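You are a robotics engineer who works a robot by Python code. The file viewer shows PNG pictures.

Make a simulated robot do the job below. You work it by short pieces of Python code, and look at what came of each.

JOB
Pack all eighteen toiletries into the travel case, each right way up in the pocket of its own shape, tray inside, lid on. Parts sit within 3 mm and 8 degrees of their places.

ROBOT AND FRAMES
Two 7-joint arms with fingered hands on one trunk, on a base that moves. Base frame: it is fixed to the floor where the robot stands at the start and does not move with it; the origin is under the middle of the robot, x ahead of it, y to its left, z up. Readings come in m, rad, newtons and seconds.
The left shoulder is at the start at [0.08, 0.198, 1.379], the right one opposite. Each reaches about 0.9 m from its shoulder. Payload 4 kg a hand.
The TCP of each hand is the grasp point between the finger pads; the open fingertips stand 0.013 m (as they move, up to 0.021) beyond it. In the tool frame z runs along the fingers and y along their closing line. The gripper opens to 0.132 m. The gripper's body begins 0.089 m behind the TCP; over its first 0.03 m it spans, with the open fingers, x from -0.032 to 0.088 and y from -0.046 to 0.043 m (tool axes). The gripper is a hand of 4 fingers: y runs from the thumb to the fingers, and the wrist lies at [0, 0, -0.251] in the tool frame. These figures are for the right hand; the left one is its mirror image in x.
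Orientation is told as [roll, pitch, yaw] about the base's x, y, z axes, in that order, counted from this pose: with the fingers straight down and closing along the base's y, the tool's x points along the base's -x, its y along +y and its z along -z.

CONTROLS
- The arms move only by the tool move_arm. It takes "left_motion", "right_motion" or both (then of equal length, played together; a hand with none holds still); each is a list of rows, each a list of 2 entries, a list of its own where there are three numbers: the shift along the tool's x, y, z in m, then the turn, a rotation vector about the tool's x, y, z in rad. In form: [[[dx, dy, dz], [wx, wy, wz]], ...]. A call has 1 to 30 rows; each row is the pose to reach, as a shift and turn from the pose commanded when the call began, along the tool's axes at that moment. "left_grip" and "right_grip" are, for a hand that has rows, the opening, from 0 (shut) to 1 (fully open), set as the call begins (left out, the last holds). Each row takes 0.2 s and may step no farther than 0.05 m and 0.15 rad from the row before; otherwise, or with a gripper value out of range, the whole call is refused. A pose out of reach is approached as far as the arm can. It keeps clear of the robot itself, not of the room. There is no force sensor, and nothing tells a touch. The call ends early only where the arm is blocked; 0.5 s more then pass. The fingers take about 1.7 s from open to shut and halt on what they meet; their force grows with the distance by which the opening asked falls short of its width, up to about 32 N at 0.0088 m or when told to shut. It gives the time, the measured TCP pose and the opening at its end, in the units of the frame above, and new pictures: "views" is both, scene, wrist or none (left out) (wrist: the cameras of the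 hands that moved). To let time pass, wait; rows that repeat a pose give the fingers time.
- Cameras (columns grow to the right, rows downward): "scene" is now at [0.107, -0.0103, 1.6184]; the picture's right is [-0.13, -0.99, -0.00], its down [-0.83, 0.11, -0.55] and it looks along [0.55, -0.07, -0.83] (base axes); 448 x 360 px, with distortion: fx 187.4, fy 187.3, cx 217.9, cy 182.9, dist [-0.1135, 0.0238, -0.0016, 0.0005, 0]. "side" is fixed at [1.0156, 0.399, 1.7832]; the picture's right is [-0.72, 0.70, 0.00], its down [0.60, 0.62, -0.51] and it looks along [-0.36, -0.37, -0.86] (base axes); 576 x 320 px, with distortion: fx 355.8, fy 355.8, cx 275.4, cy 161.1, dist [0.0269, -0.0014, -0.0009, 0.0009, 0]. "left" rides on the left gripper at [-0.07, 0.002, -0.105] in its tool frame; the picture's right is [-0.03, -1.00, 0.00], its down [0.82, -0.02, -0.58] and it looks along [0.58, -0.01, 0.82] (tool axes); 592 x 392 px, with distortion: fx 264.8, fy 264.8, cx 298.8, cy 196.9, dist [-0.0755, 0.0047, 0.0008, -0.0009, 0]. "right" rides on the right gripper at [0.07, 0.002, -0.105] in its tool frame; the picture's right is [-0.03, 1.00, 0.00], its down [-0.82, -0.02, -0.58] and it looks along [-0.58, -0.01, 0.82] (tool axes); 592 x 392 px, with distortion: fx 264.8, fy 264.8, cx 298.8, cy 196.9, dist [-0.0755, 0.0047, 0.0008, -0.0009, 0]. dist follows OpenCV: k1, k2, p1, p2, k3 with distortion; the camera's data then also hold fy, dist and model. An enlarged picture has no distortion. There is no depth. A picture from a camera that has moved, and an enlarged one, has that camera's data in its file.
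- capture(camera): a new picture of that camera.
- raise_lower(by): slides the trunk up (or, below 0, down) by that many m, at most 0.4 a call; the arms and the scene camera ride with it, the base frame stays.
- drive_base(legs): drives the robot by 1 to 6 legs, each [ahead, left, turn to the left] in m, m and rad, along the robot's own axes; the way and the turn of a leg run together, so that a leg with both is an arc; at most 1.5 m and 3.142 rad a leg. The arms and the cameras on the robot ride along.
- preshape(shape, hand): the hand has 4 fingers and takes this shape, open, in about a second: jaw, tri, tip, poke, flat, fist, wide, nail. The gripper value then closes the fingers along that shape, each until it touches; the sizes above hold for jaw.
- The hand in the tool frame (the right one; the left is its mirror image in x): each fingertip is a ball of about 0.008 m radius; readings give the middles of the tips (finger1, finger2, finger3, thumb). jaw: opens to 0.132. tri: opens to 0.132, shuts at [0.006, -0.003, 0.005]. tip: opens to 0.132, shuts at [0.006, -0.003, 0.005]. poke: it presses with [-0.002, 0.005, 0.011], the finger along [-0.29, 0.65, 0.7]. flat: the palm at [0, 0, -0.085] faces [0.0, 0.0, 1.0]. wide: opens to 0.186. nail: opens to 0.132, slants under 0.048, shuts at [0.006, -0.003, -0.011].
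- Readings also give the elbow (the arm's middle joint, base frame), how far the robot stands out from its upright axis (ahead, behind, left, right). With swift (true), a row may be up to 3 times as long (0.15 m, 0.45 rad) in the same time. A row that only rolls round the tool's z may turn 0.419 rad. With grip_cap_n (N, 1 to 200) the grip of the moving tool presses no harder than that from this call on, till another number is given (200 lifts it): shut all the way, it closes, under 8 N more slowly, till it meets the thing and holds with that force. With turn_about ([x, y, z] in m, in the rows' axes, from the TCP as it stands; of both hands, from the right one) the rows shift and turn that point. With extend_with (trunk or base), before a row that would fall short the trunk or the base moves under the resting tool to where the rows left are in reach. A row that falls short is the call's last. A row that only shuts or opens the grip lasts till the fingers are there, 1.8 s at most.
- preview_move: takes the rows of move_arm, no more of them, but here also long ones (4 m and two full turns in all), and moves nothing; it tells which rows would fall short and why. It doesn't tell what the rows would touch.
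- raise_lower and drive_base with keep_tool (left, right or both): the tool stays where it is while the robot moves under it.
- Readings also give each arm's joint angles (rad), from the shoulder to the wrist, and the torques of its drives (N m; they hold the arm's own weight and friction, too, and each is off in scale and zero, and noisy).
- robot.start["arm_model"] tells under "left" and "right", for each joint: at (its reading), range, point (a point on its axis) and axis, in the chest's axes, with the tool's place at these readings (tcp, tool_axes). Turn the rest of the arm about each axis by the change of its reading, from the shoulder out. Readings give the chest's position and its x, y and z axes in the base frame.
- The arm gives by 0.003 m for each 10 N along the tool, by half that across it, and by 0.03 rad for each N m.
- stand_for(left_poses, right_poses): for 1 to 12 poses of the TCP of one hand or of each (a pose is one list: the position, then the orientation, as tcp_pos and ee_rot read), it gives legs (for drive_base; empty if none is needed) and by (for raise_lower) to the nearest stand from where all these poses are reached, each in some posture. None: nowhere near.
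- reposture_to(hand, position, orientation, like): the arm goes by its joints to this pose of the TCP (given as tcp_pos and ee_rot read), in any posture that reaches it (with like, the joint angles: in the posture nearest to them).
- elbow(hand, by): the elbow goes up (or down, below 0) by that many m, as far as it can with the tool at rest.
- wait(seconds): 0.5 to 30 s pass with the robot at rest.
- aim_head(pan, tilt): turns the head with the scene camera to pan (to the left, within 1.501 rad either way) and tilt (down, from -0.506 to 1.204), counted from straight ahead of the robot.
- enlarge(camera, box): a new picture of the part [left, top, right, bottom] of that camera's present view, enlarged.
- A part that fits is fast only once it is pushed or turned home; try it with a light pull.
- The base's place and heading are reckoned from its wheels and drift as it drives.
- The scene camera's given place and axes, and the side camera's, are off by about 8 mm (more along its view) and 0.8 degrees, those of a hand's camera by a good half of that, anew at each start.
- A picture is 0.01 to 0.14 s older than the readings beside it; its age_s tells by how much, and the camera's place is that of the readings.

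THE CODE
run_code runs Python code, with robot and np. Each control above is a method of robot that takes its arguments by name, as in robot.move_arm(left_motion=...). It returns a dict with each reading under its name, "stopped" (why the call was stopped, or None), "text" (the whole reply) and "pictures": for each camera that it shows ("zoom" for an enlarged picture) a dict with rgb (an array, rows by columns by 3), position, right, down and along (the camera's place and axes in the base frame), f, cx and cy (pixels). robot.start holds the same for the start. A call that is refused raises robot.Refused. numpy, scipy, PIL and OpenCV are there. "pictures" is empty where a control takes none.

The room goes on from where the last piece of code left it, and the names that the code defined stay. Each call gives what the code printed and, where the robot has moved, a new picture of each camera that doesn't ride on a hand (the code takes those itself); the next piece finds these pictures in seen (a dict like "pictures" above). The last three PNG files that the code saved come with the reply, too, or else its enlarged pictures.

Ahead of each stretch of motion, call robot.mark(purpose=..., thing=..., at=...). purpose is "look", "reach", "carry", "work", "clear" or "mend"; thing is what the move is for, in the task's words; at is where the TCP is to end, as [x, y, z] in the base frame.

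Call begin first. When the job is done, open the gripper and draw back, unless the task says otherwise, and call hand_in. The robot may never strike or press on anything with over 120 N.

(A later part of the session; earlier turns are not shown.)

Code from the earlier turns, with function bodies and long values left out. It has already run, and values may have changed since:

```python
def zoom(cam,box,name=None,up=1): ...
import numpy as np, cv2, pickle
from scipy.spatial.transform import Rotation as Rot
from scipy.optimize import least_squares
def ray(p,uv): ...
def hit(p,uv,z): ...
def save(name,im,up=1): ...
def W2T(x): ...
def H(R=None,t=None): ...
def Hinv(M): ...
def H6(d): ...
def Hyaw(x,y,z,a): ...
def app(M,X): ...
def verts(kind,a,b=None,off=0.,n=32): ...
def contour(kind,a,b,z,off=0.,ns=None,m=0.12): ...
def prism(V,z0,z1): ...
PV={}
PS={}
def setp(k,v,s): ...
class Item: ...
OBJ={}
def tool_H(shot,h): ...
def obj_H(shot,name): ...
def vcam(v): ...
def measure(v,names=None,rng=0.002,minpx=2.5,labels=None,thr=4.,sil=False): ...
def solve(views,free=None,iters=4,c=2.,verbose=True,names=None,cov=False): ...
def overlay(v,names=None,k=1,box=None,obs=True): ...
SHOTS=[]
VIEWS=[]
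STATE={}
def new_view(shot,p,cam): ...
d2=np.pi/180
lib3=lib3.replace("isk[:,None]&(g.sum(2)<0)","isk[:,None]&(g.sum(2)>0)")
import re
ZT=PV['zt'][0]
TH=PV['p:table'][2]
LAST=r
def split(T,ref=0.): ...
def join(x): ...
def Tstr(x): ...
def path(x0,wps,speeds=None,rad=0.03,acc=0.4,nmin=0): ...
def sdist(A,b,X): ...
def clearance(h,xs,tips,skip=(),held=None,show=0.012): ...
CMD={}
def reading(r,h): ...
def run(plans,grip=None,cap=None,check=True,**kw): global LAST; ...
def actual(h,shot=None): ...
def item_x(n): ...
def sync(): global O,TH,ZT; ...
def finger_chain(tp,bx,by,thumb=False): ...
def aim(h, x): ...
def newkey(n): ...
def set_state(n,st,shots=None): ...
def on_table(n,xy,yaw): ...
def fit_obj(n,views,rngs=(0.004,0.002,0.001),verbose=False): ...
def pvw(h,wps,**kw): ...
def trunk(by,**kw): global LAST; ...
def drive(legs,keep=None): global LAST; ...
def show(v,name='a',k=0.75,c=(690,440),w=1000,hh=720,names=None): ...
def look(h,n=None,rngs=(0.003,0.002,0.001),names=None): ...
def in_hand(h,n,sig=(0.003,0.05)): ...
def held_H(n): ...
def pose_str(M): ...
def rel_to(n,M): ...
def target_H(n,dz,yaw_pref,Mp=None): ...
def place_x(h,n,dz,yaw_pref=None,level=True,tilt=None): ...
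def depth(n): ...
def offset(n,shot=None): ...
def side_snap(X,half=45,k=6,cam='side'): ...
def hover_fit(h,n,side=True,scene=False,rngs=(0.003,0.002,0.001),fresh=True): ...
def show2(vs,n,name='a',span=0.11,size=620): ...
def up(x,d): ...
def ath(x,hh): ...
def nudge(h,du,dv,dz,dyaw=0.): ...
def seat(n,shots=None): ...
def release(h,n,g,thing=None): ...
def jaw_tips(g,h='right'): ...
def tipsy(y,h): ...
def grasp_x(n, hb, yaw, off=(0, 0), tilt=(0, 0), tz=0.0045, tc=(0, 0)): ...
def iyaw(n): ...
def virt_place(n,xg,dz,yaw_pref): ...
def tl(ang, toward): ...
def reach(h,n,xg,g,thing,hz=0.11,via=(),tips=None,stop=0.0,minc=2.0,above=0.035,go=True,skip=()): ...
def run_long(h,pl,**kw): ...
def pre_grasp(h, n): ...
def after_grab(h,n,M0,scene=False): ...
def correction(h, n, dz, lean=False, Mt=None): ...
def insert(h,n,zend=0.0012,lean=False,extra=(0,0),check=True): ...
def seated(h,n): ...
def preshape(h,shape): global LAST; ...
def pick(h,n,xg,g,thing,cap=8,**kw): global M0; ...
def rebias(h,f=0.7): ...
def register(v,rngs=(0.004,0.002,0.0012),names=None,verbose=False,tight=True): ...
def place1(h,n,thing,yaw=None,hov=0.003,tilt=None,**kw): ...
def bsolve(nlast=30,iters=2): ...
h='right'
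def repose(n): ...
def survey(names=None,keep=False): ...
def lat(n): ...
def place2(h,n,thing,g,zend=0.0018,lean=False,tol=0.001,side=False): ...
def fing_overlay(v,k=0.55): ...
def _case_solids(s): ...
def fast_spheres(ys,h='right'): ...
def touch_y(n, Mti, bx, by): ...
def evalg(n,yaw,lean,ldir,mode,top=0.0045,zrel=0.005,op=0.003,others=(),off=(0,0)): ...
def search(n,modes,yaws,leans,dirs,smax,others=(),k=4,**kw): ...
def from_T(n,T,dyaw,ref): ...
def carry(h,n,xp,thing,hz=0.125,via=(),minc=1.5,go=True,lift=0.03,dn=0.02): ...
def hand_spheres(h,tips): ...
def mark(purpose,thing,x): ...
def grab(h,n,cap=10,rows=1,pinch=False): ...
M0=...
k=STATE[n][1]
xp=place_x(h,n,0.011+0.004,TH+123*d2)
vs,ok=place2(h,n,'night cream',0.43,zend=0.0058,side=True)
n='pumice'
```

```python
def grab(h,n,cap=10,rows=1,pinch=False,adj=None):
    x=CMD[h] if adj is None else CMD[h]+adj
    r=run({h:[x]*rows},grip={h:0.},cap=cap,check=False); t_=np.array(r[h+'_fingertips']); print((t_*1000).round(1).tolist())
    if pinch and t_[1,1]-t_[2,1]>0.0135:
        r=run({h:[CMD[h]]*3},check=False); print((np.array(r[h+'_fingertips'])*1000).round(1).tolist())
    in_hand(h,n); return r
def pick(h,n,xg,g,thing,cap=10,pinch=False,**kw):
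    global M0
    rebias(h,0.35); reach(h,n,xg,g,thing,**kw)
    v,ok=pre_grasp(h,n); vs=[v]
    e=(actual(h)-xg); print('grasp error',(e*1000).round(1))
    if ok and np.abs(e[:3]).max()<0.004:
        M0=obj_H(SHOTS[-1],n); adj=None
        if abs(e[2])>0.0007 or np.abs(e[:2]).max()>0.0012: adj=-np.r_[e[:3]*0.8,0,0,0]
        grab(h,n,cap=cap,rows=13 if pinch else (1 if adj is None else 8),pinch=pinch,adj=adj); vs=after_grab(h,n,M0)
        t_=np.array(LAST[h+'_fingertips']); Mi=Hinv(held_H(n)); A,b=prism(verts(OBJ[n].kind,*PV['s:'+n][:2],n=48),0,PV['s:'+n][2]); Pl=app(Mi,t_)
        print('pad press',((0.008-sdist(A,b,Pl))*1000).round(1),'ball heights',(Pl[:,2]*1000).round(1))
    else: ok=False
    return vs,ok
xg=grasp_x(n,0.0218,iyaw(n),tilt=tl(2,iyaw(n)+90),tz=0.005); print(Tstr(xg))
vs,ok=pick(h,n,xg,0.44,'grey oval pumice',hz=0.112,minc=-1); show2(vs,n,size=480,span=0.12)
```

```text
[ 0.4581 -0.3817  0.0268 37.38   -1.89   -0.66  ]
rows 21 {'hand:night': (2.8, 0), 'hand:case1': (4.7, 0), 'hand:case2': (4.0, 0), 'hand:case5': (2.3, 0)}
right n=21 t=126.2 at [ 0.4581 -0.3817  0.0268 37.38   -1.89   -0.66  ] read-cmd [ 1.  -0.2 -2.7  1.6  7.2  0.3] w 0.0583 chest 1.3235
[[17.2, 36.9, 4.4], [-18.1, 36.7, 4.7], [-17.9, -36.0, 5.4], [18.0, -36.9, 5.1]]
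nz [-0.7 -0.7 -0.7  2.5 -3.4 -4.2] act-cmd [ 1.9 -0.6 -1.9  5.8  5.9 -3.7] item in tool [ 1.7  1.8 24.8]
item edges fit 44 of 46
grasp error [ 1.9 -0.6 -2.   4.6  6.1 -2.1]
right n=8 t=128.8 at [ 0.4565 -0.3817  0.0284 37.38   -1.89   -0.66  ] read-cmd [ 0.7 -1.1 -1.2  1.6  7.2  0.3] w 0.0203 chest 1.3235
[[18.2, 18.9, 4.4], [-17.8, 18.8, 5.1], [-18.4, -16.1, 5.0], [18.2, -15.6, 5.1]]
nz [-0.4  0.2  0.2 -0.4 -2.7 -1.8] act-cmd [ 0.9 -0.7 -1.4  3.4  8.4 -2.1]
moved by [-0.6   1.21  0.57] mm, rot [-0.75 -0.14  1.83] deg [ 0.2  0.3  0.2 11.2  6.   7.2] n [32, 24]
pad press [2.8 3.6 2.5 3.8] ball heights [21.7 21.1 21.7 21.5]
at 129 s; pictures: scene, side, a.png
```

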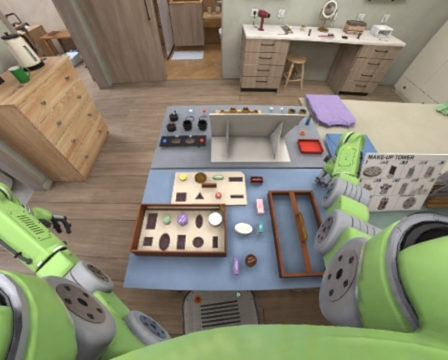

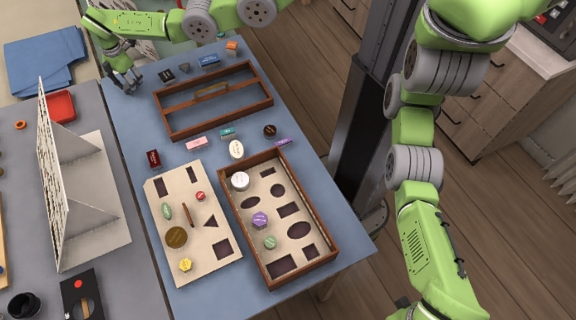

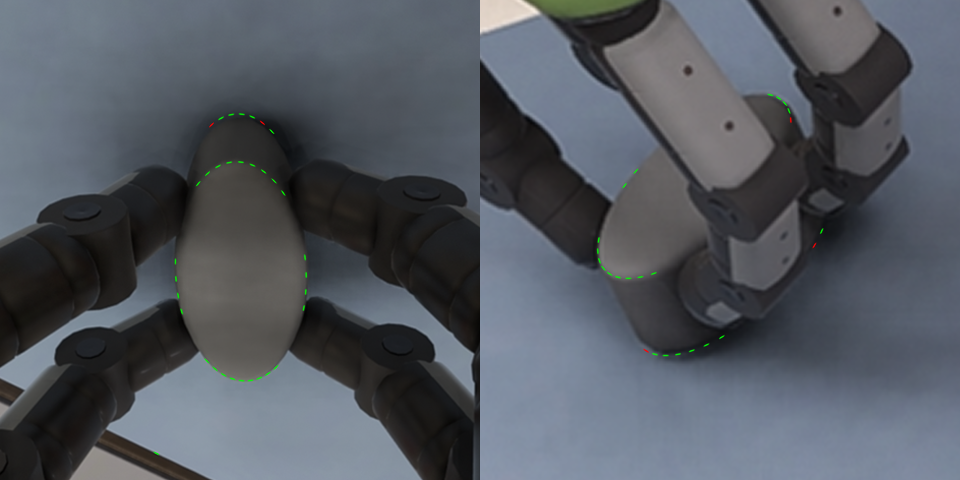

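```python
PURE={h_:join(CMD[h_]) for h_ in CMD}; HIST={h_:[] for h_ in CMD}
_run=run; _trunk=trunk
def run(plans,**kw):
    b={h_:join(CMD[h_]) for h_ in plans}; r=_run(plans,**kw)
    for h_ in plans:
        D=Hinv(b[h_])@join(CMD[h_]); PURE[h_]=PURE[h_]@D
        if r['stopped']:
            CMD[h_]=reading(r,h_); PURE[h_]=join(CMD[h_]); HIST[h_]=[]
        elif HIST[h_] and np.linalg.norm(D[:3,3])<0.02: HIST[h_][-1]=(PURE[h_].copy(),SHOTS[-1])
        else: HIST[h_].append((PURE[h_].copy(),SHOTS[-1]))
    if r['stopped']: raise RuntimeError('stopped')
    return r
def trunk(by,**kw):
    z={h_:CMD[h_][2] for h_ in CMD}; _trunk(by,**kw)
    for h_ in CMD: PURE[h_]=Hyaw(0,0,CMD[h_][2]-z[h_],0)@PURE[h_]
def rebias(h,f=None):
    Hs=HIST[h][-8:]
    if not Hs: return
    c=PURE[h][:3,3]; E0=join(CMD[h])@Hinv(PURE[h])
    def EE(d): return H(None,c)@H6(d)@H(None,-c)@E0
    def res(d):
        out=[d[:3]/0.003,d[3:]/0.01]
        for i,(Pk,s) in enumerate(Hs):
            A=tool_H(s,h); B=EE(d)@Pk; w=0.85**(len(Hs)-1-i)
            out+=[w*(A[:3,3]-B[:3,3])/0.0007,w*Rot.from_matrix(A[:3,:3]@B[:3,:3].T).as_rotvec()/0.004]
        return np.concatenate(out)
    s=least_squares(res,np.zeros(6),x_scale=0.001); CMD[h]=split(EE(s.x)@PURE[h],CMD[h][3]); print('rebias',(s.x*1000).round(1),'rms',round(np.sqrt(np.mean(s.fun**2)),2))
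HIST[h].append((PURE[h].copy(),SHOTS[-1])); rebias(h)
vs=place1(h,n,'grey oval pumice',0,hz=0.118,hov=0.004,dn=0.016,minc=1); show2(vs,n,size=480,span=0.13)
```

```text
rebias [ 0.9 -0.7 -1.3  7.2 -1.7  3. ] rms 0.3
[ 0.2579  0.2051  0.0498 -1.54   -0.82    0.17  ]
rows 23 {'held:case7': (6.0, 22)}
right n=23 t=134.3 at [ 0.2579  0.2051  0.0498 -1.54   -0.82    0.17  ] read-cmd [ 0.   1.6 -3.7 -1.1 -3.9  2.5] w 0.0203 chest 1.3227
solve n=477 params=12 med 0.126 mm p90 0.469 step 0.00188
off u -1.27 v 0.27 z 12.21 mm yaw -0.52 lean u 0.15 v 0.94 deg | sd [ 0.27  0.3   0.31 12.15  6.89  7.69] n [32, 6] act-cmd [-0.5  0.9 -3.3 -0.9 -3.1  3.5]
[ 0.53  1.39 25.85] mm, rot [  -1.85 -179.88    0.2 ] deg
at 134 s; pictures: scene, side, a.png
```

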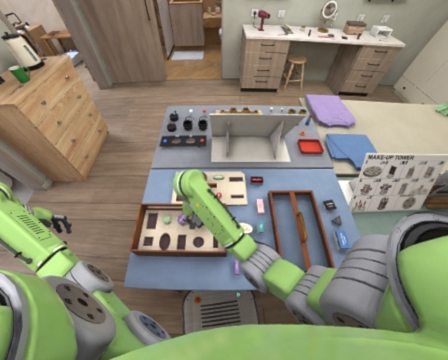

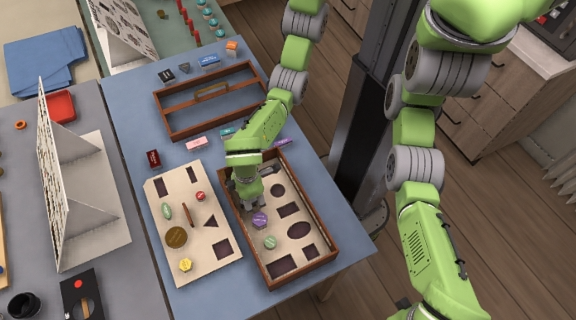

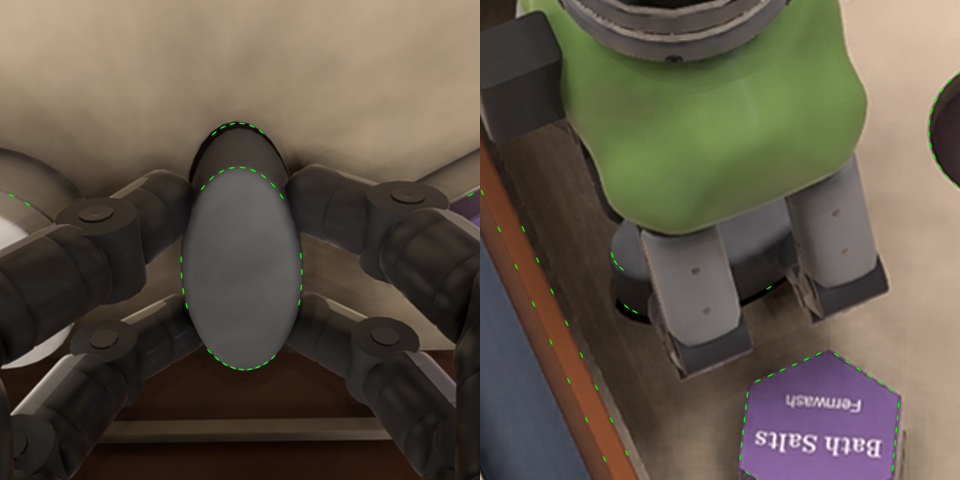

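```python
rebias(h); vs,ok=place2(h,n,'grey oval pumice',0.235,zend=0.005,side=True); show2(vs,n,size=400,span=0.13)
```

```text
rebias [-0.4  0.5 -2.9 -4.1  1.7  0.5] rms 0.49
right n=1 t=134.9 at [ 0.2586  0.2053  0.0483 -1.     -1.05    0.27  ] read-cmd [ 1.8 -0.  -0.2 -3.6 -1.4  2.3] w 0.0203 chest 1.3227
solve n=493 params=12 med 0.127 mm p90 0.470 step 0.00141
off u 2.05 v -0.74 z 13.32 mm yaw 0.22 lean u -0.39 v 0.93 deg | sd [ 0.28  0.31  0.31 12.66  7.22  7.69] n [32, 7] act-cmd [ 0.5 -0.5  0.1 -1.9  0.5  3.1]
right n=1 t=135.6 at [ 0.2566  0.206   0.0482 -1.21   -1.05    0.27  ] read-cmd [ 1.3 -0.7 -1.1  0.2 -1.4  2.3] w 0.0203 chest 1.3227
solve n=494 params=12 med 0.128 mm p90 0.487 step 0.00100
off u -1.95 v 0.26 z 14.12 mm yaw -0.03 lean u 0.65 v 0.89 deg | sd [ 0.32  0.31  0.37 12.58  7.14  7.2 ] n [36, 3] act-cmd [ 0.4 -0.3 -0.5  1.7  0.4  2.9]
NOT CENTRED
at 136 s; pictures: scene, side, a.png
```

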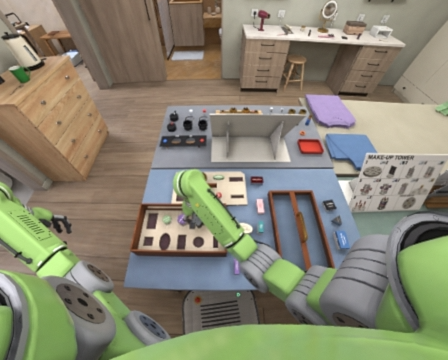

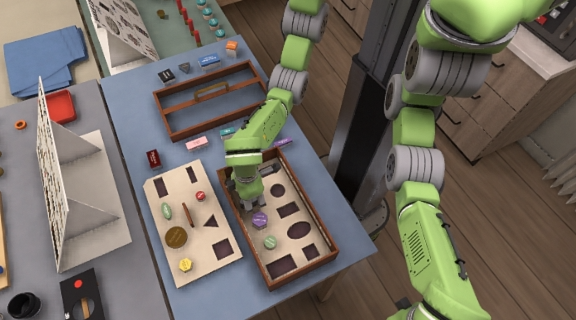

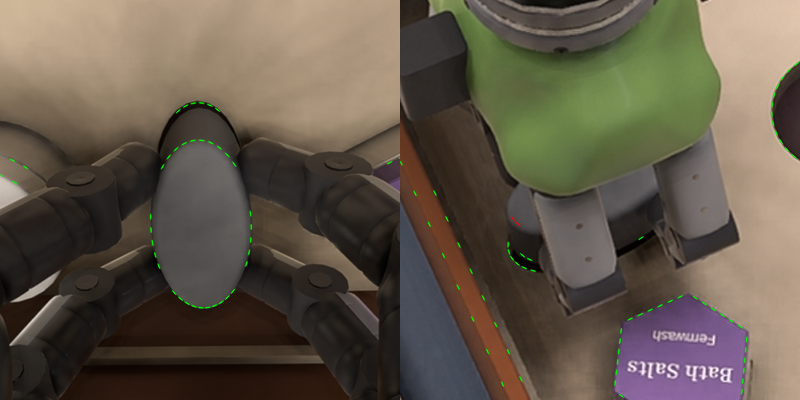

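```python
for s in SHOTS[-4:]:
    st_=s['state'][n]; print(s['i'],pose_str(st_[2]@H6(PV[st_[1]])),offset(n,s) , 'tool',(W2T(tool_H(s,h)[:3,3])*1000).round(2),(PV[s['nz'][h]]*1000).round(1))
vv=[w for w in VIEWS if w['cam']=='right'][-3:]
for w in vv: print({m:(len(o['idx']),round(float(np.median(np.abs(o['r']*o['mm']))),2)) for m,o in w['obs'].items() if 'r' in o})
save('a',np.hstack([np.clip(overlay(w,None,2.2,[570,260,810,620]).astype(float)*1.5,0,255) for w in vv])); show(vv[-1],'b',k=0.7,w=1300,hh=900,c=(660,470))
```

```text
59 [ 0.08  1.78 26.39] mm, rot [  -2.57 -179.87    1.31] deg off u 199.14 v -587.74 z -7.77 mm yaw 39.12 lean u -0.58 v 0.51 deg tool [ 457.61 -382.08   27.  ] [-0.4  0.2  0.2 -0.4 -2.7 -1.8]
60 [ 0.53  1.39 25.85] mm, rot [  -1.85 -179.88    0.2 ] deg off u -1.27 v 0.27 z 12.21 mm yaw -0.52 lean u 0.15 v 0.94 deg tool [257.1  205.87  46.42] [ 0.2 -0.7 -0.3 -0.4  1.2 -0.2]
61 [-0.67  1.39 26.71] mm, rot [  2.22 179.49  -0.29] deg off u 2.05 v -0.74 z 13.32 mm yaw 0.22 lean u -0.39 v 0.93 deg tool [259.27 204.91  48.4 ] [ 1.1 -0.9 -0.3 -1.6  1.4 -1.7]
62 [ 1.12  1.44 25.24] mm, rot [  -1.87 -179.43    0.34] deg off u -1.95 v 0.26 z 14.12 mm yaw -0.03 lean u 0.65 v 0.89 deg tool [257.05 205.81  47.72] [ 0.9  0.  -0.6 -1.5  1.1 -1.6]
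{'case': (86, 0.06), 'eyecream': (40, 0.2), 'salts': (16, 0.42), 'buff': (12, 0.24), 'night': (19, 0.1), 'pumice': (32, 0.15)}
{'case': (102, 0.09), 'tray': (3, 0.06), 'eyecream': (39, 0.15), 'salts': (18, 0.41), 'buff': (11, 0.17), 'night': (22, 0.1), 'pumice': (32, 0.13)}
{'case': (93, 0.07), 'eyecream': (40, 0.16), 'salts': (15, 0.41), 'buff': (11, 0.37), 'night': (20, 0.09), 'tray': (3, 0.11), 'pumice': (36, 0.14)}
at 136 s; pictures: a.png, b.png
```

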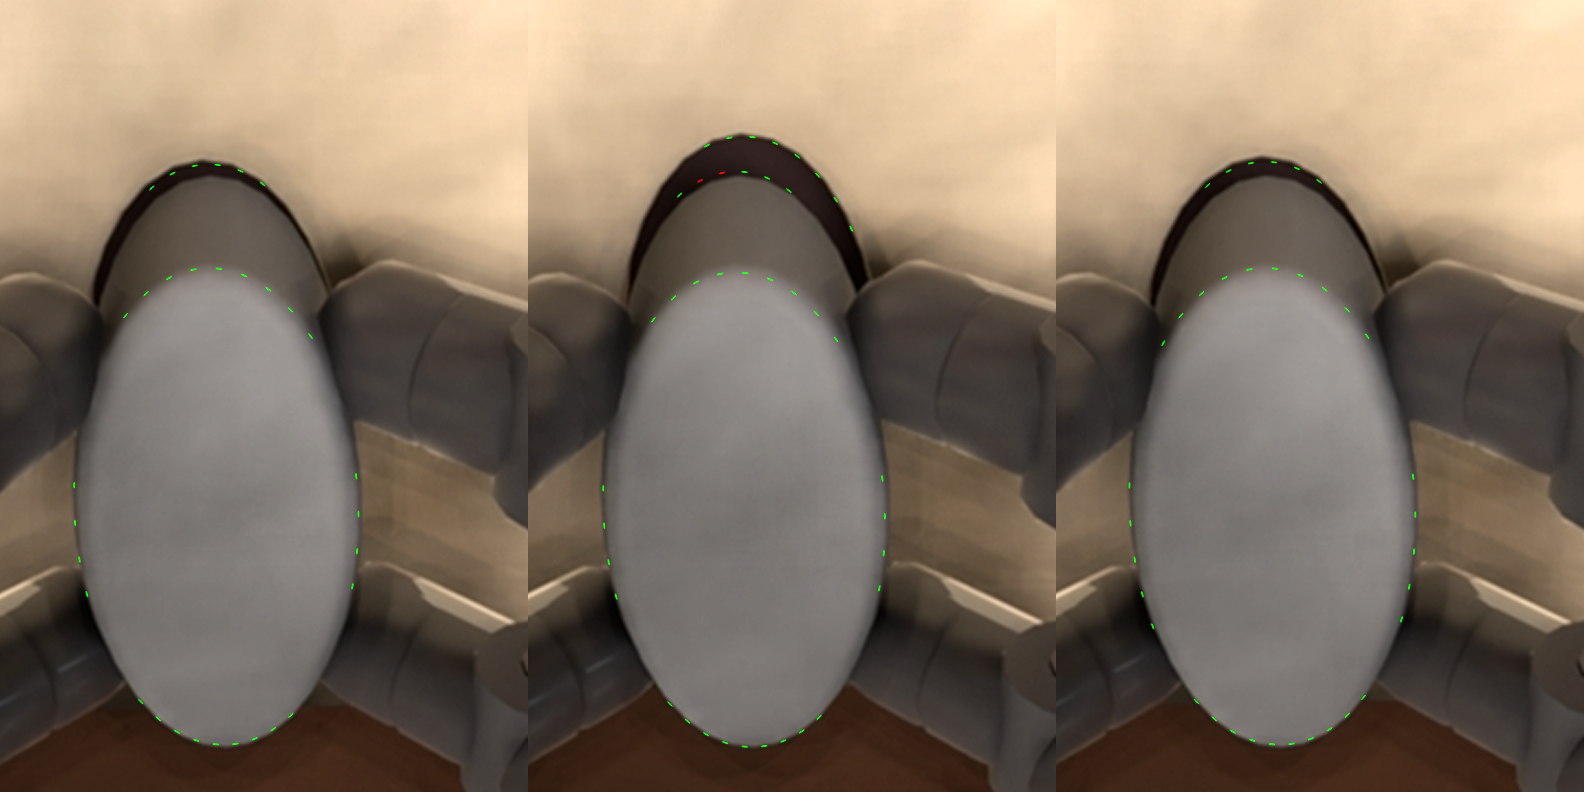

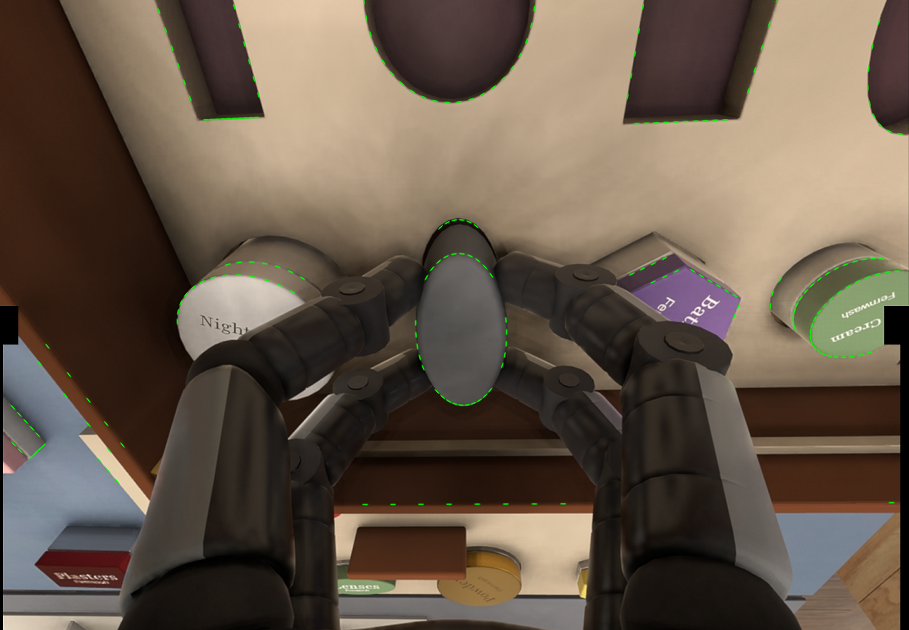

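```python
src=re.search(r'^def measure\(.*?(?=^\S)',lib3,re.S|re.M).group(0)
src=src.replace("        pk=np.zeros_like(mag,bool)","        if v['shot']['state'][name][0]=='hand' and v['shot'].get('hover') and isinstance(OBJ[name],Item): mag=np.where((lab[idx]=='bot')[:,None]&(g.sum(2)<0),0,mag)\n        pk=np.zeros_like(mag,bool)")
exec(src); open('lib.py','a').write('\n'+src)
def _edges(s):
    a,b,h_,ins=PV['s:'+s.name]; hc=PV['cap'][0]
    E=[('top',)+contour(s.kind,a,b,h_-0.0002,-ins)+('a',),('bot',)+contour(s.kind,a,b,0.0003,0)+('f',)]
    if s.cap: E.append(('capb',)+contour(s.kind,a,b,h_-hc,-ins)+('f',))
    if s.kind in('rect','hex','tri'):
        V=verts(s.kind,a,b,-0.0002); Pp=np.array([[v[0],v[1],z] for v in V for z in np.linspace(0.002,h_-hc-0.002,4)])
        E.append(('vert',Pp,np.tile([0,0,1.],(len(Pp),1)),'s'))
    return E
Item.edges=_edges
_hf=hover_fit
def hover_fit(h,n,**kw):
    SHOTS[-1]['hover']=True; M=held_H(n); vs=_hf(h,n,**kw); D=Hinv(M)@held_H(n); print('   in-hand change',pose_str(D)); return vs
# one in-hand pose for the three hover shots
k=newkey(n); setp(k,np.zeros(6),[0.002]*3+[0.015,0.015,0.03]); s59=SHOTS[-4]['state'][n]; Mh=s59[2]@H6(PV[s59[1]])
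for s in SHOTS[-3:]: s['hover']=True
set_state(n,('hand',k,Mh,h),SHOTS[-3:])
for rng in(0.002,0.0015,0.001):
    for w in VIEWS:
        for m in['pumice','soap']:
            if m in w.get('obs',{}) or (m==n and w['shot'] in SHOTS[-3:]): measure(w,[m],rng=rng)
    solve(VIEWS,iters=2,names=['pumice','soap'],free=lambda q:q[:2] in('p:','s:'),verbose=False)
solve(VIEWS,iters=2); sync(); print((PV['s:pumice']*1000).round(1),(PV['s:soap']*1000).round(1),pose_str(held_H(n)))
for s in SHOTS[-3:]: print(offset(n,s))
save('a',np.hstack([np.clip(overlay(w,None,1.6,[570,260,810,620]).astype(float)*1.5,0,255) for w in vv]))
```

```text
solve n=29771 params=889 med 0.096 mm p90 0.337 step 0.00133
[58.7 28.4 26.8 -0.2] [68.  42.3 26.2 -0.5] [-0.43  1.54 26.45] mm, rot [  1.27 179.37  -0.11] deg
off u -0.24 v 0.29 z 11.57 mm yaw -0.84 lean u -0.63 v 1.03 deg
off u 1.89 v -0.67 z 13.55 mm yaw -0.35 lean u -0.56 v 1.08 deg
off u -0.33 v 0.23 z 12.88 mm yaw -0.35 lean u -0.58 v 1.08 deg
at 136 s; pictures: a.png
```

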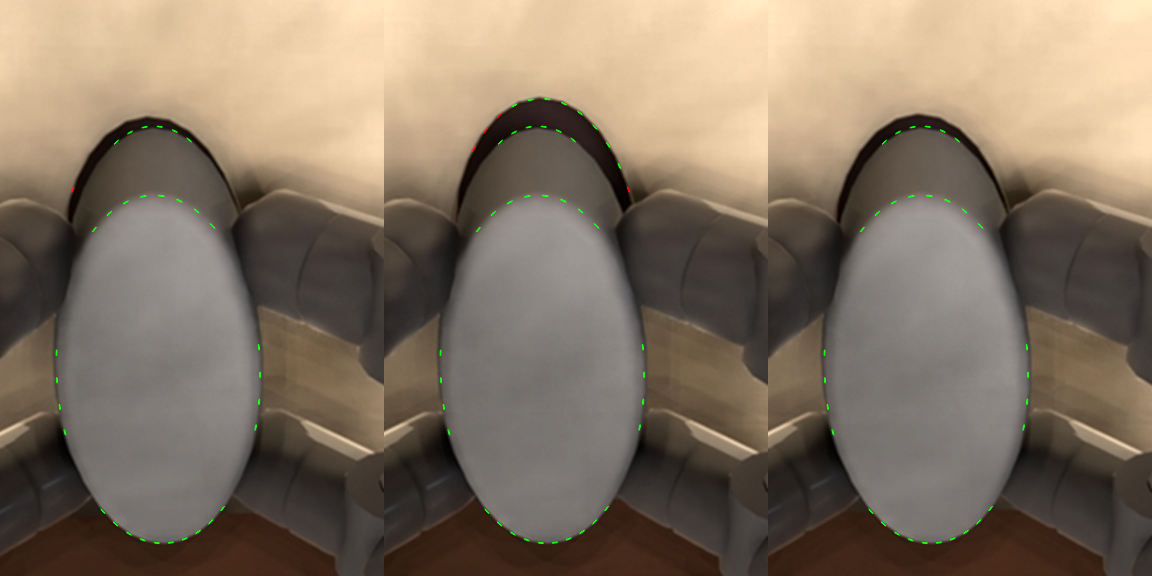

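```python
vs,ok=place2(h,n,'grey oval pumice',0.235,zend=0.005,side=True); show2(vs,n,size=400,span=0.13)
```

```text
insert {}
right n=4 t=136.8 at [ 0.2568  0.2056  0.0403 -0.82   -1.05    0.27  ] read-cmd [ 1.  -0.6  0.9 -6.2 -1.4  2.3] w 0.0203 chest 1.3227
solve n=188 params=12 med 0.075 mm p90 0.250 step 0.00002
off u 0.44 v 0.14 z 5.97 mm yaw -0.36 lean u -0.58 v 1.10 deg | sd [ 0.69  0.49  0.72 19.25 11.4   8.86] n [25] act-cmd [ 1.1 -0.2  0.6 -4.9 -0.7  2.5]
   in-hand change [ 0.04  0.03 -0.16] mm, rot [-0.   -0.01  0.01] deg
slip [ 0.04  0.03 -0.16] mm, rot [-0.   -0.01  0.01] deg
right n=1 t=138.2 at [ 0.2568  0.2056  0.0403 -0.82   -1.05    0.27  ] read-cmd [ 0.7 -0.1  0.7 -3.2 -2.1  3.5] w 0.0307 chest 1.3227
[[18.7, 23.1, 5.3], [-17.9, 22.1, 5.2], [-18.3, -21.8, 5.2], [17.7, -22.2, 5.0]]
nz [-0.   0.3  0.2 -2.  -1.4  1. ] act-cmd [ 0.8  0.3  0.4 -4.2 -0.6  1.6]
SEATED? pumice off u -0.46 v 0.09 z -0.88 mm yaw 0.02 lean u 0.50 v -0.49 deg [38, 6]
at 138 s; pictures: scene, side, a.png
```

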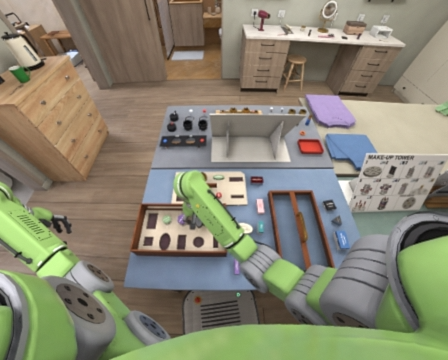

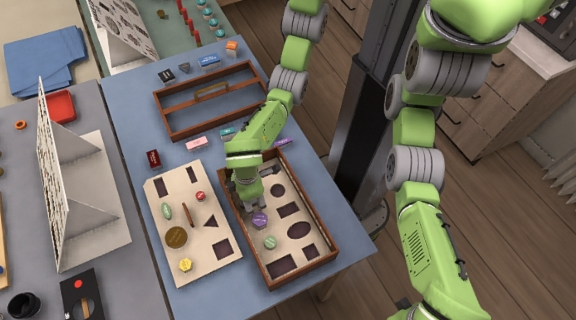

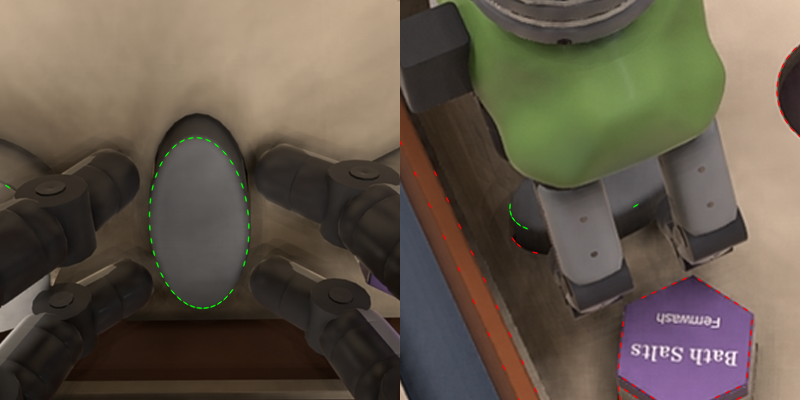

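```python
def clear_up(h,thing,dz=0.04):
    mark('clear',thing,up(CMD[h],dz)); run({h:path(CMD[h],[up(CMD[h],dz)],0.03)})
clear_up(h,'grey oval pumice',0.04)
n='plasters'; xg=grasp_x(n,0.0215,iyaw(n),tz=0.005)
vs,ok=pick(h,n,xg,0.37,'plasters',hz=0.11)
if ok:
    rebias(h); vs=place1(h,n,'plasters',180,hz=0.118,hov=0.004)
show2(vs,n,size=420,span=0.13)
```

```text
right n=3 t=139.2 at [ 0.2568  0.2056  0.0803 -0.82   -1.05    0.27  ] read-cmd [-0.7  0.6  0.3 -5.2  0.5  1.6] w 0.0307 chest 1.3258
rebias [ 0.1  0.2  0.4  0.3  0.4 -1.2] rms 0.48
rows 18 {}
right n=18 t=143.2 at [ 0.4647 -0.0549  0.0265 87.71    0.      0.    ] read-cmd [ 1.  -0.3 -1.  -3.4 -0.9  0.4] w 0.0487 chest 1.3254
[[17.8, 31.1, 6.2], [-18.4, 32.2, 5.2], [-17.5, -33.5, 5.6], [17.8, -31.8, 4.6]]
nz [ 0.4  0.4 -0.9  3.   0.9  0.4] act-cmd [ 0.5 -0.6 -0.1 -3.8 -2.8 -2.2] item in tool [-0.4  0.7 26.3]
item edges fit 56 of 68
grasp error [ 0.5 -0.6 -0.2 -3.6 -2.  -1.6]
right n=1 t=144.5 at [ 0.4647 -0.0549  0.0265 87.71    0.      0.    ] read-cmd [ 0.9 -0.3 -1.1 -3.4  0.   0. ] w 0.0288 chest 1.3254
[[18.6, 21.0, 4.6], [-18.4, 21.8, 5.2], [-17.9, -20.7, 5.2], [18.5, -22.1, 5.0]]
nz [ 0.6  0.2 -0.8 -0.7 -1.2 -0.5] act-cmd [ 0.5 -0.9 -0.3 -2.9  1.4  0.3]
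moved by [ 0.19 -0.51 -0.3 ] mm, rot [ 0.12 -1.18  1.97] deg [0.1 0.2 0.1 7.6 4.3 4.7] n [57, 43]
pad press [2.6 3.2 2.6 2.5] ball heights [22.3 20.9 21.  21.9]
rebias [ 0.1 -0.3 -0.1  0.3  0.1 -0.5] rms 0.44
[  0.1707   0.2737   0.0498 177.96    -0.28    -1.07  ]
rows 20 {'held:table': (8.0, 0), 'held:case7': (4.3, 19)}
right n=20 t=148.9 at [  0.1707   0.2737   0.0498 177.96    -0.28    -1.07  ] read-cmd [ 1.  -0.7 -0.2  1.5 -3.5  1.6] w 0.0287 chest 1.3252
solve n=500 params=12 med 0.081 mm p90 0.295 step 0.00013
off u 0.52 v 0.63 z 15.02 mm yaw -0.32 lean u -0.30 v 0.19 deg | sd [ 0.18  0.3   0.26 12.13  4.4   7.78] n [58, 12] act-cmd [ 0.6  0.6 -0.2 -0.5 -3.3  2.1]
   in-hand change [-0.21  0.05  0.18] mm, rot [-0.02  0.35 -0.29] deg
[-0.57  0.28 26.35] mm, rot [  2.88 179.23  -0.09] deg
at 149 s; pictures: scene, side, a.png
```

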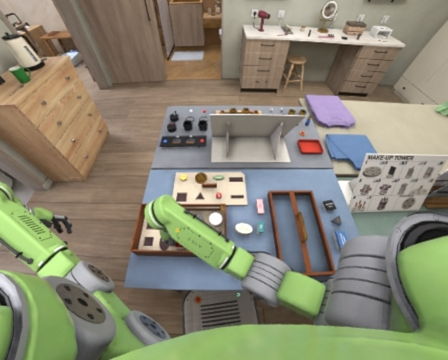

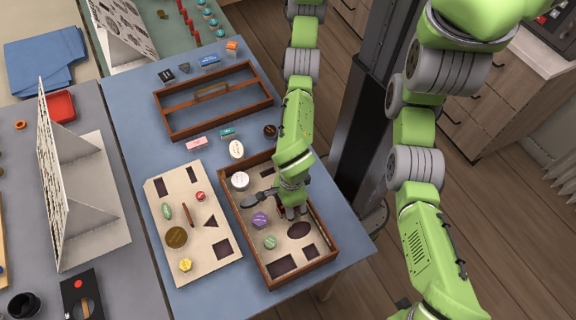

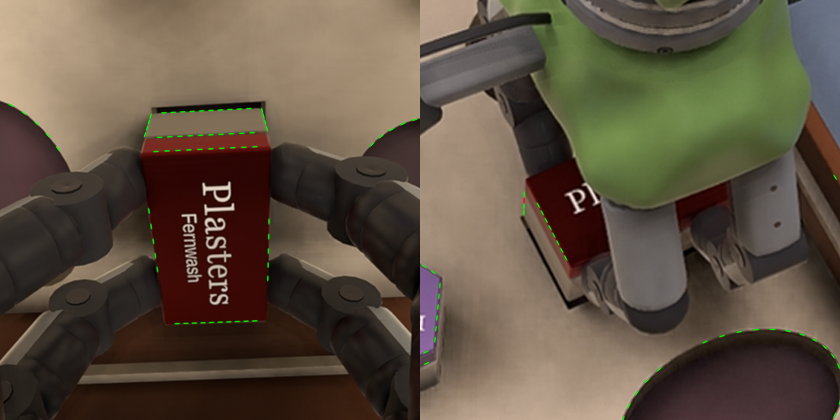

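```python
vs,ok=place2(h,n,'plasters',0.31,zend=0.002); show2(vs,n,size=360,span=0.13)
```

```text
insert {'hand:case7': (3.9, 4)}
right n=5 t=150.3 at [  0.1702   0.2731   0.0368 178.28    -0.28    -1.07  ] read-cmd [ 0.7 -0.5  0.8  2.9 -2.1  2.1] w 0.0288 chest 1.3252
solve n=223 params=12 med 0.089 mm p90 0.279 step 0.00009
off u 0.16 v -0.46 z 3.14 mm yaw 0.08 lean u -0.40 v 0.06 deg | sd [ 0.42  0.39  0.46 15.37  7.58  9.16] n [44] act-cmd [ 0.3  0.2  0.5  1.9 -3.   3.3]
   in-hand change [-0.33 -0.08  0.46] mm, rot [-0.14  0.17 -0.06] deg
slip [-0.33 -0.08  0.46] mm, rot [-0.14  0.17 -0.06] deg
right n=1 t=151.5 at [  0.1702   0.2731   0.0368 178.28    -0.28    -1.07  ] read-cmd [ 0.6 -0.4  0.3  2.9 -2.1  2.1] w 0.0405 chest 1.3252
[[18.0, 28.4, 5.1], [-17.7, 27.0, 4.7], [-17.6, -28.9, 6.6], [18.0, -28.2, 4.7]]
nz [-0.6 -0.6  0.2 -1.7 -0.7  0.6] act-cmd [ 0.2  0.3  0.   2.2 -3.4  3.3]
SEATED? plasters off u -0.72 v -0.38 z -0.48 mm yaw 0.24 lean u 0.65 v -0.32 deg [53, 11]
at 152 s; pictures: scene, side, a.png
```

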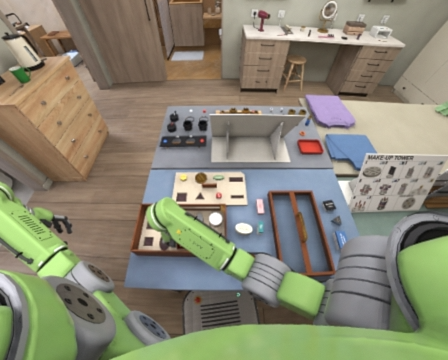

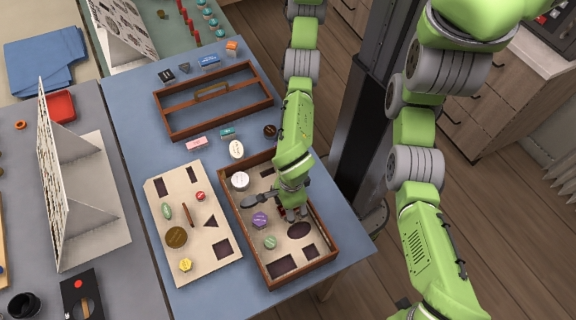

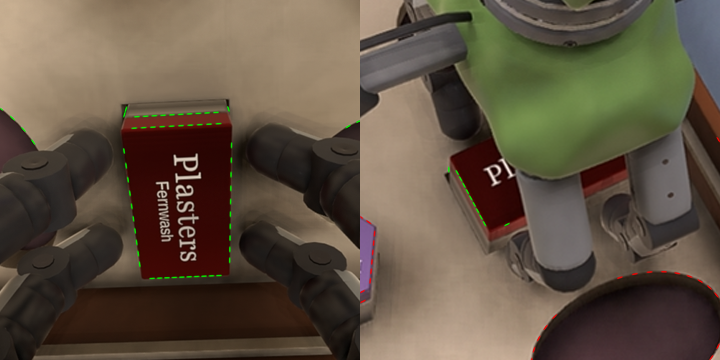

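```python
n='buff'; xg=grasp_x(n,0.0162,iyaw(n)+90,tc=(0.018,0),tz=0.005)
print('pick',clearance(h,[xg],tipsy(0.048,h),[n]))
for yp in(180,0): print(yp,clearance(h,[virt_place(n,xg,0.003,yp)],tipsy(0.045,h),[n]))
clear_up(h,'plasters',0.04)
vs,ok=pick(h,n,xg,0.60,'buff',hz=0.108,pinch=True,cap=12)
show2(vs,n,size=420,span=0.14)
```

```text
pick {'hand:table': (8.2, 0), 'hand:tray1': (11.7, 0)}
180 {'hand:lenses': (5.1, 0), 'hand:tray1': (3.7, 0)}
0 {'hand:lenses': (3.5, 0), 'hand:tray1': (3.7, 0)}
right n=3 t=152.5 at [  0.1702   0.2731   0.0768 178.28    -0.28    -1.07  ] read-cmd [ 0.5 -1.   2.1  2.9 -1.1  1.8] w 0.0408 chest 1.3252
rebias [ 0.2 -0.3  0.8  0.5  1.9  0.4] rms 0.53
rows 18 {'hand:buff': (6.8, 16)}
right n=18 t=156.4 at [ 0.3275 -0.0365  0.0212 89.54    0.      0.    ] read-cmd [ 0.1 -0.9  0.8  1.8  0.9 -0.3] w 0.0798 chest 1.3291
[[17.7, 47.0, 4.6], [-17.5, 46.8, 4.8], [-18.2, -47.5, 5.8], [17.4, -48.1, 5.6]]
nz [-0.5 -0.3  0.8 -0.3 -2.   1.5] act-cmd [ 0.5 -0.5 -0.   0.2  2.9 -0.7] item in tool [17.8  0.7 21.1]
item edges fit 68 of 68
grasp error [ 0.5 -0.5  0.   0.3  2.1 -0.6]
right n=13 t=160.0 at [ 0.3275 -0.0365  0.0212 89.54    0.      0.    ] read-cmd [-0.1 -0.8  1.1  1.8  0.3 -2.2] w 0.0401 chest 1.3291
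[[18.5, 38.9, 5.3], [-17.9, 5.2, 4.7], [-18.6, -5.0, 4.0], [18.0, -39.8, 4.6]]
nz [-0.5 -0.5  0.6 -0.8 -0.   1.3] act-cmd [ 0.4 -0.5  0.5  0.5  0.6 -1.5]
moved by [ 1.11 -0.25  0.82] mm, rot [-0.48 -0.29 -0.04] deg [0.1 0.1 0.2 6.1 9.6 5. ] n [56, 11]
pad press [  1.5 -14.9 -15.6   1.5] ball heights [15.7 16.5 17.2 16.1]
at 160 s; pictures: scene, side, a.png
```

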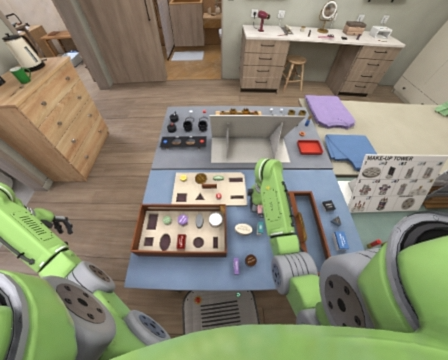

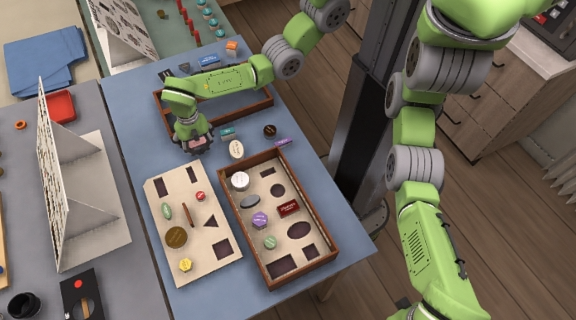

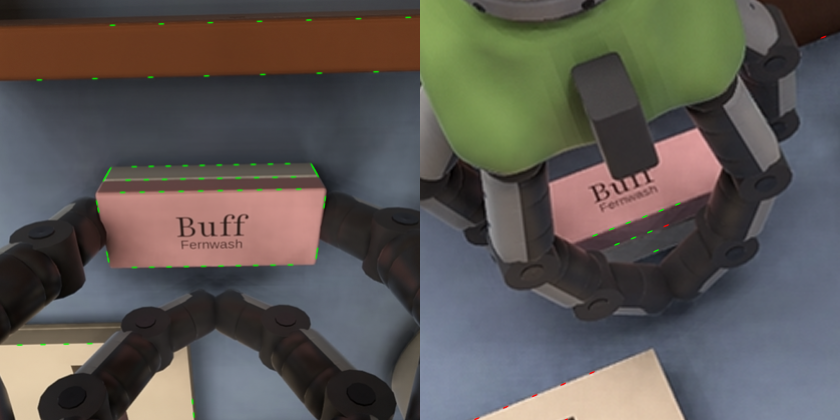

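```python
rebias(h); vs=place1(h,n,'buff',180,hz=0.068,hov=0.004,lift=0.022); show2(vs,n,size=420,span=0.14)
```

```text
rebias [ 0.2 -0.2  0.2 -0.2 -0.3  0.3] rms 0.45
[  0.4582   0.0426   0.0375 180.3     -0.05     0.59  ]
rows 17 {'held:tray1': (5.3, 16)}
right n=17 t=163.9 at [  0.4582   0.0426   0.0375 180.3     -0.05     0.59  ] read-cmd [-0.7 -0.2  0.3 -4.3  0.4  1.5] w 0.0398 chest 1.3301
solve n=369 params=12 med 0.136 mm p90 0.484 step 0.00005
off u 0.41 v 0.35 z 11.72 mm yaw -0.31 lean u 0.00 v -0.11 deg | sd [ 0.13  0.14  0.23  6.38 11.1   5.3 ] n [56, 7] act-cmd [ 0.4  0.4 -0.9 -4.8 -0.6  3.8]
   in-hand change [-0.02 -0.23  0.16] mm, rot [-0.19 -0.21 -0.03] deg
[18.17 -0.49 20.68] mm, rot [ 127.23 -127.02   -1.3 ] deg
at 164 s; pictures: scene, side, a.png
```

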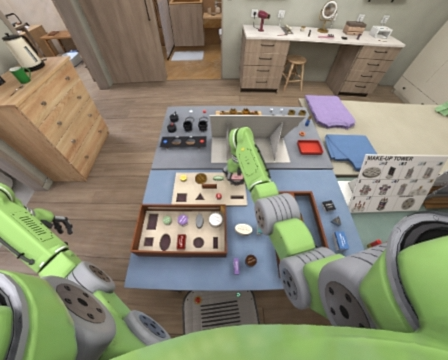

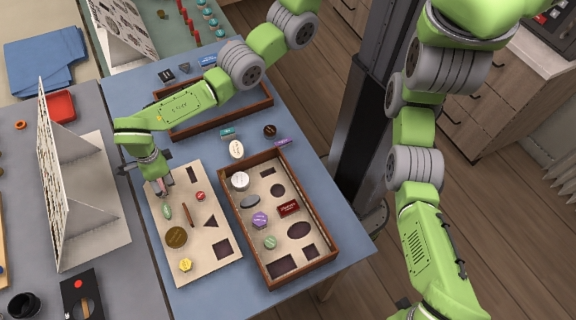

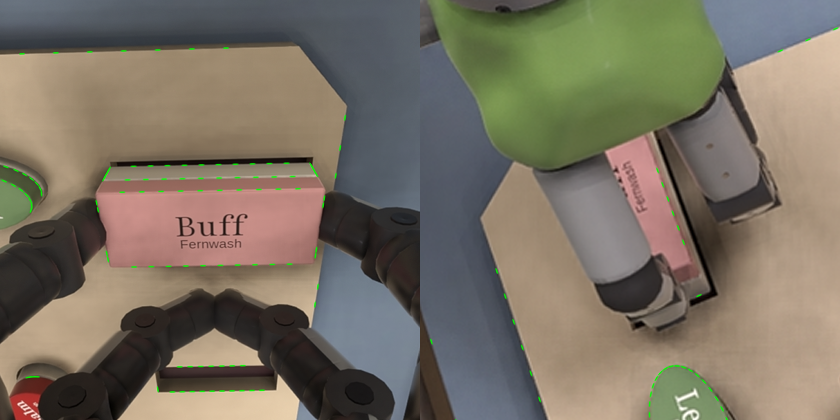

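```python
vs,ok=place2(h,n,'buff',0.555,zend=0.003)
cS=vcam(VIEWS[0]); d1,d2_=ray(cS,(415,212)),ray(cS,(330,5)); print('edge rays',W2T(hit(cS,(415,212),ZT)).round(3))
d1b,d2b=ray(cS,(408,214)),ray(cS,(90,5))
sc=robot.capture(camera='scene')['pictures']['scene']; z=zoom('scene',[325,140,425,230]); save('b',z['rgb'],1.5)
vz=new_view(SHOTS[-1],z,'scene'); VIEWS.pop(); cz=vcam(vz)
show2(vs,n,size=320,span=0.14)
```

```text
insert {'hand:tray1': (4.0, 3)}
right n=4 t=165.0 at [  0.4578   0.0421   0.0288 180.61    -0.05     0.59  ] read-cmd [ 0.3  0.1 -0.7  0.3  0.6  2.4] w 0.0398 chest 1.3301
solve n=158 params=12 med 0.080 mm p90 0.296 step 0.00010
off u -0.38 v -0.11 z 3.60 mm yaw 0.27 lean u 0.12 v 0.10 deg | sd [ 0.15  0.22  0.29  9.2  12.98  6.71] n [44] act-cmd [ 0.2  0.4 -0.  -1.2 -2.1  5.3]
   in-hand change [-0.1   0.16 -0.23] mm, rot [0.06 0.11 0.06] deg
slip [-0.1   0.16 -0.23] mm, rot [0.06 0.11 0.06] deg
right n=1 t=166.7 at [  0.4578   0.0421   0.0288 180.61    -0.05     0.59  ] read-cmd [-1.2  0.9 -0.8  0.3  0.6  2.4] w 0.0777 chest 1.3301
[[18.5, 47.9, 5.2], [-18.0, 43.8, 5.0], [-17.7, -43.7, 5.3], [18.4, -50.3, 4.9]]
nz [ 0.7 -0.3 -0.2 -0.6  2.6  4.6] act-cmd [-0.5  0.9 -0.6 -4.3 -0.7  0.1]
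SEATED? buff off u 0.28 v 0.27 z -0.18 mm yaw -0.57 lean u -0.43 v -0.78 deg [53, 6]
edge rays [ 0.33 -0.48  0.  ]
at 167 s; pictures: scene, side, b.png, a.png
```

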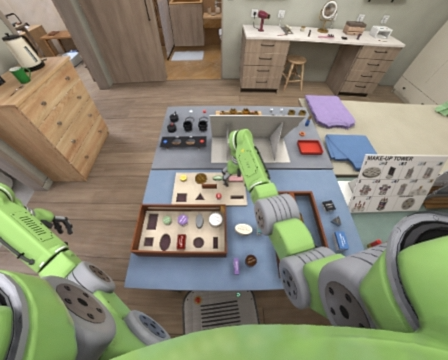

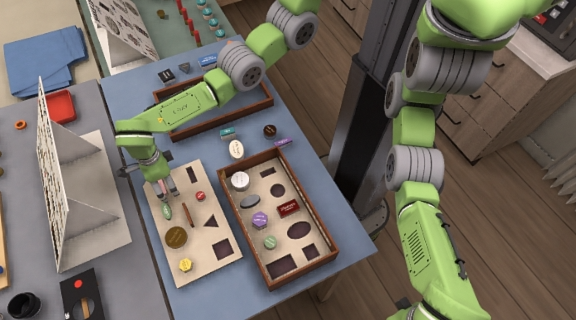

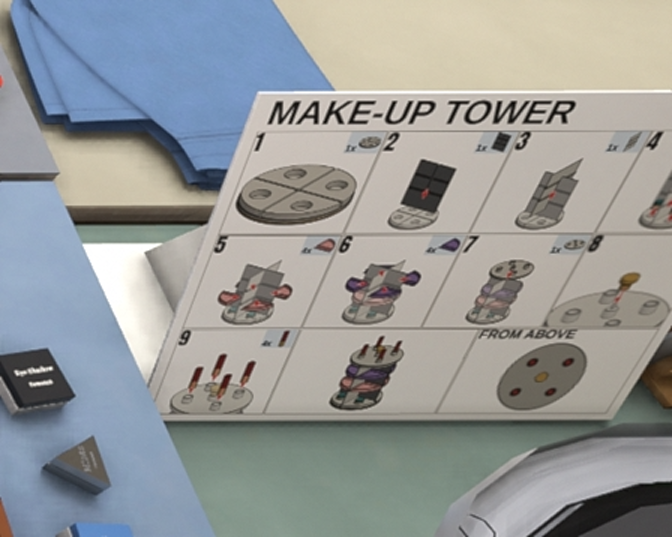

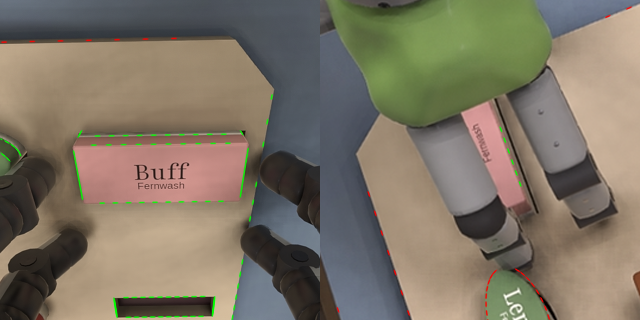

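```python
nrm=np.cross(d1b,d2b)
for uv in[(258,92),(200,270),(152,388)]:
    d=ray(cz,np.array(uv)/1.5); t=np.dot(cS['position']-cz['position'],nrm)/np.dot(d,nrm); print('card edge',W2T(cz['position']+t*d).round(3))
m='shadow'
for dy in(0,90):
    xg=grasp_x(m,0.016,iyaw(m)+dy,tz=0.005); print(dy,'pick',clearance(h,[xg],tipsy(0.038,h),[m]))
for yp in(0,90,180): print(yp,clearance(h,[virt_place(m,xg,0.003,yp)],tipsy(0.036,h),[m]))
m='mints'
for a0 in(0,120,240):
  for flip in(0,180):
    # +y (flip 0) or -y (flip 180) toward the vertex at a0
    yaw=iyaw(m)+a0-90+flip; off=-0.0054*np.array([np.cos(a0*d2),np.sin(a0*d2)]); yaw=(yaw+90)%360-90
    xg=grasp_x(m,0.0168,yaw,off=off,tz=0.005); print(round(yaw),'pick',clearance(h,[xg],tipsy(0.026,h),[m,'shadow'],show=0.008),end=' | ')
    for k_ in(-120,0,120):
        xp=virt_place(m,xg,0.003,yaw-iyaw(m)+120+k_); c=clearance(h,[xp],tipsy(0.020,h),[m],show=0.02); c.pop('hand:tray1');c.pop('hand:table',0); print(round((xp[3]-TH)/d2),min([(v[0],k) for k,v in c.items()]+[(20,'')]),end=' ')
    print()
save('a',np.zeros((8,8,3)))
```

```text
card edge [ 0.465 -0.49   0.214]
card edge [ 0.392 -0.499  0.083]
card edge [ 0.333 -0.494 -0.013]
0 pick {'hand:table': (8.0, 0), 'hand:lid0': (10.3, 0)}
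90 pick {'hand:table': (8.0, 0), 'hand:mints': (4.2, 0)}
0 {'hand:tray1': (3.5, 0)}
90 {'hand:case1': (2.3, 0), 'hand:case5': (6.1, 0), 'hand:tray1': (3.5, 0)}
180 {'hand:tray1': (3.5, 0)}
-3 pick {} | -90 (0.7, 'hand:case1') 30 (2.4, 'hand:tray0') 150 (20, '') 
177 pick {} | 90 (4.8, 'hand:case1') 210 (2.4, 'hand:tray0') 330 (19.1, 'hand:case1') 
117 pick {'hand:buds': (6.9, 0)} | 30 (2.4, 'hand:tray0') 150 (20, '') 270 (0.7, 'hand:case1') 
-63 pick {} | -150 (2.4, 'hand:tray0') -30 (19.1, 'hand:case1') 90 (4.8, 'hand:case1') 
237 pick {'hand:buds': (-0.9, 0)} | 150 (20, '') 270 (0.7, 'hand:case1') 390 (2.4, 'hand:tray0') 
57 pick {'hand:buds': (-0.9, 0)} | -30 (19.1, 'hand:case1') 90 (4.8, 'hand:case1') 210 (2.4, 'hand:tray0')
at 167 s; pictures: a.png
```

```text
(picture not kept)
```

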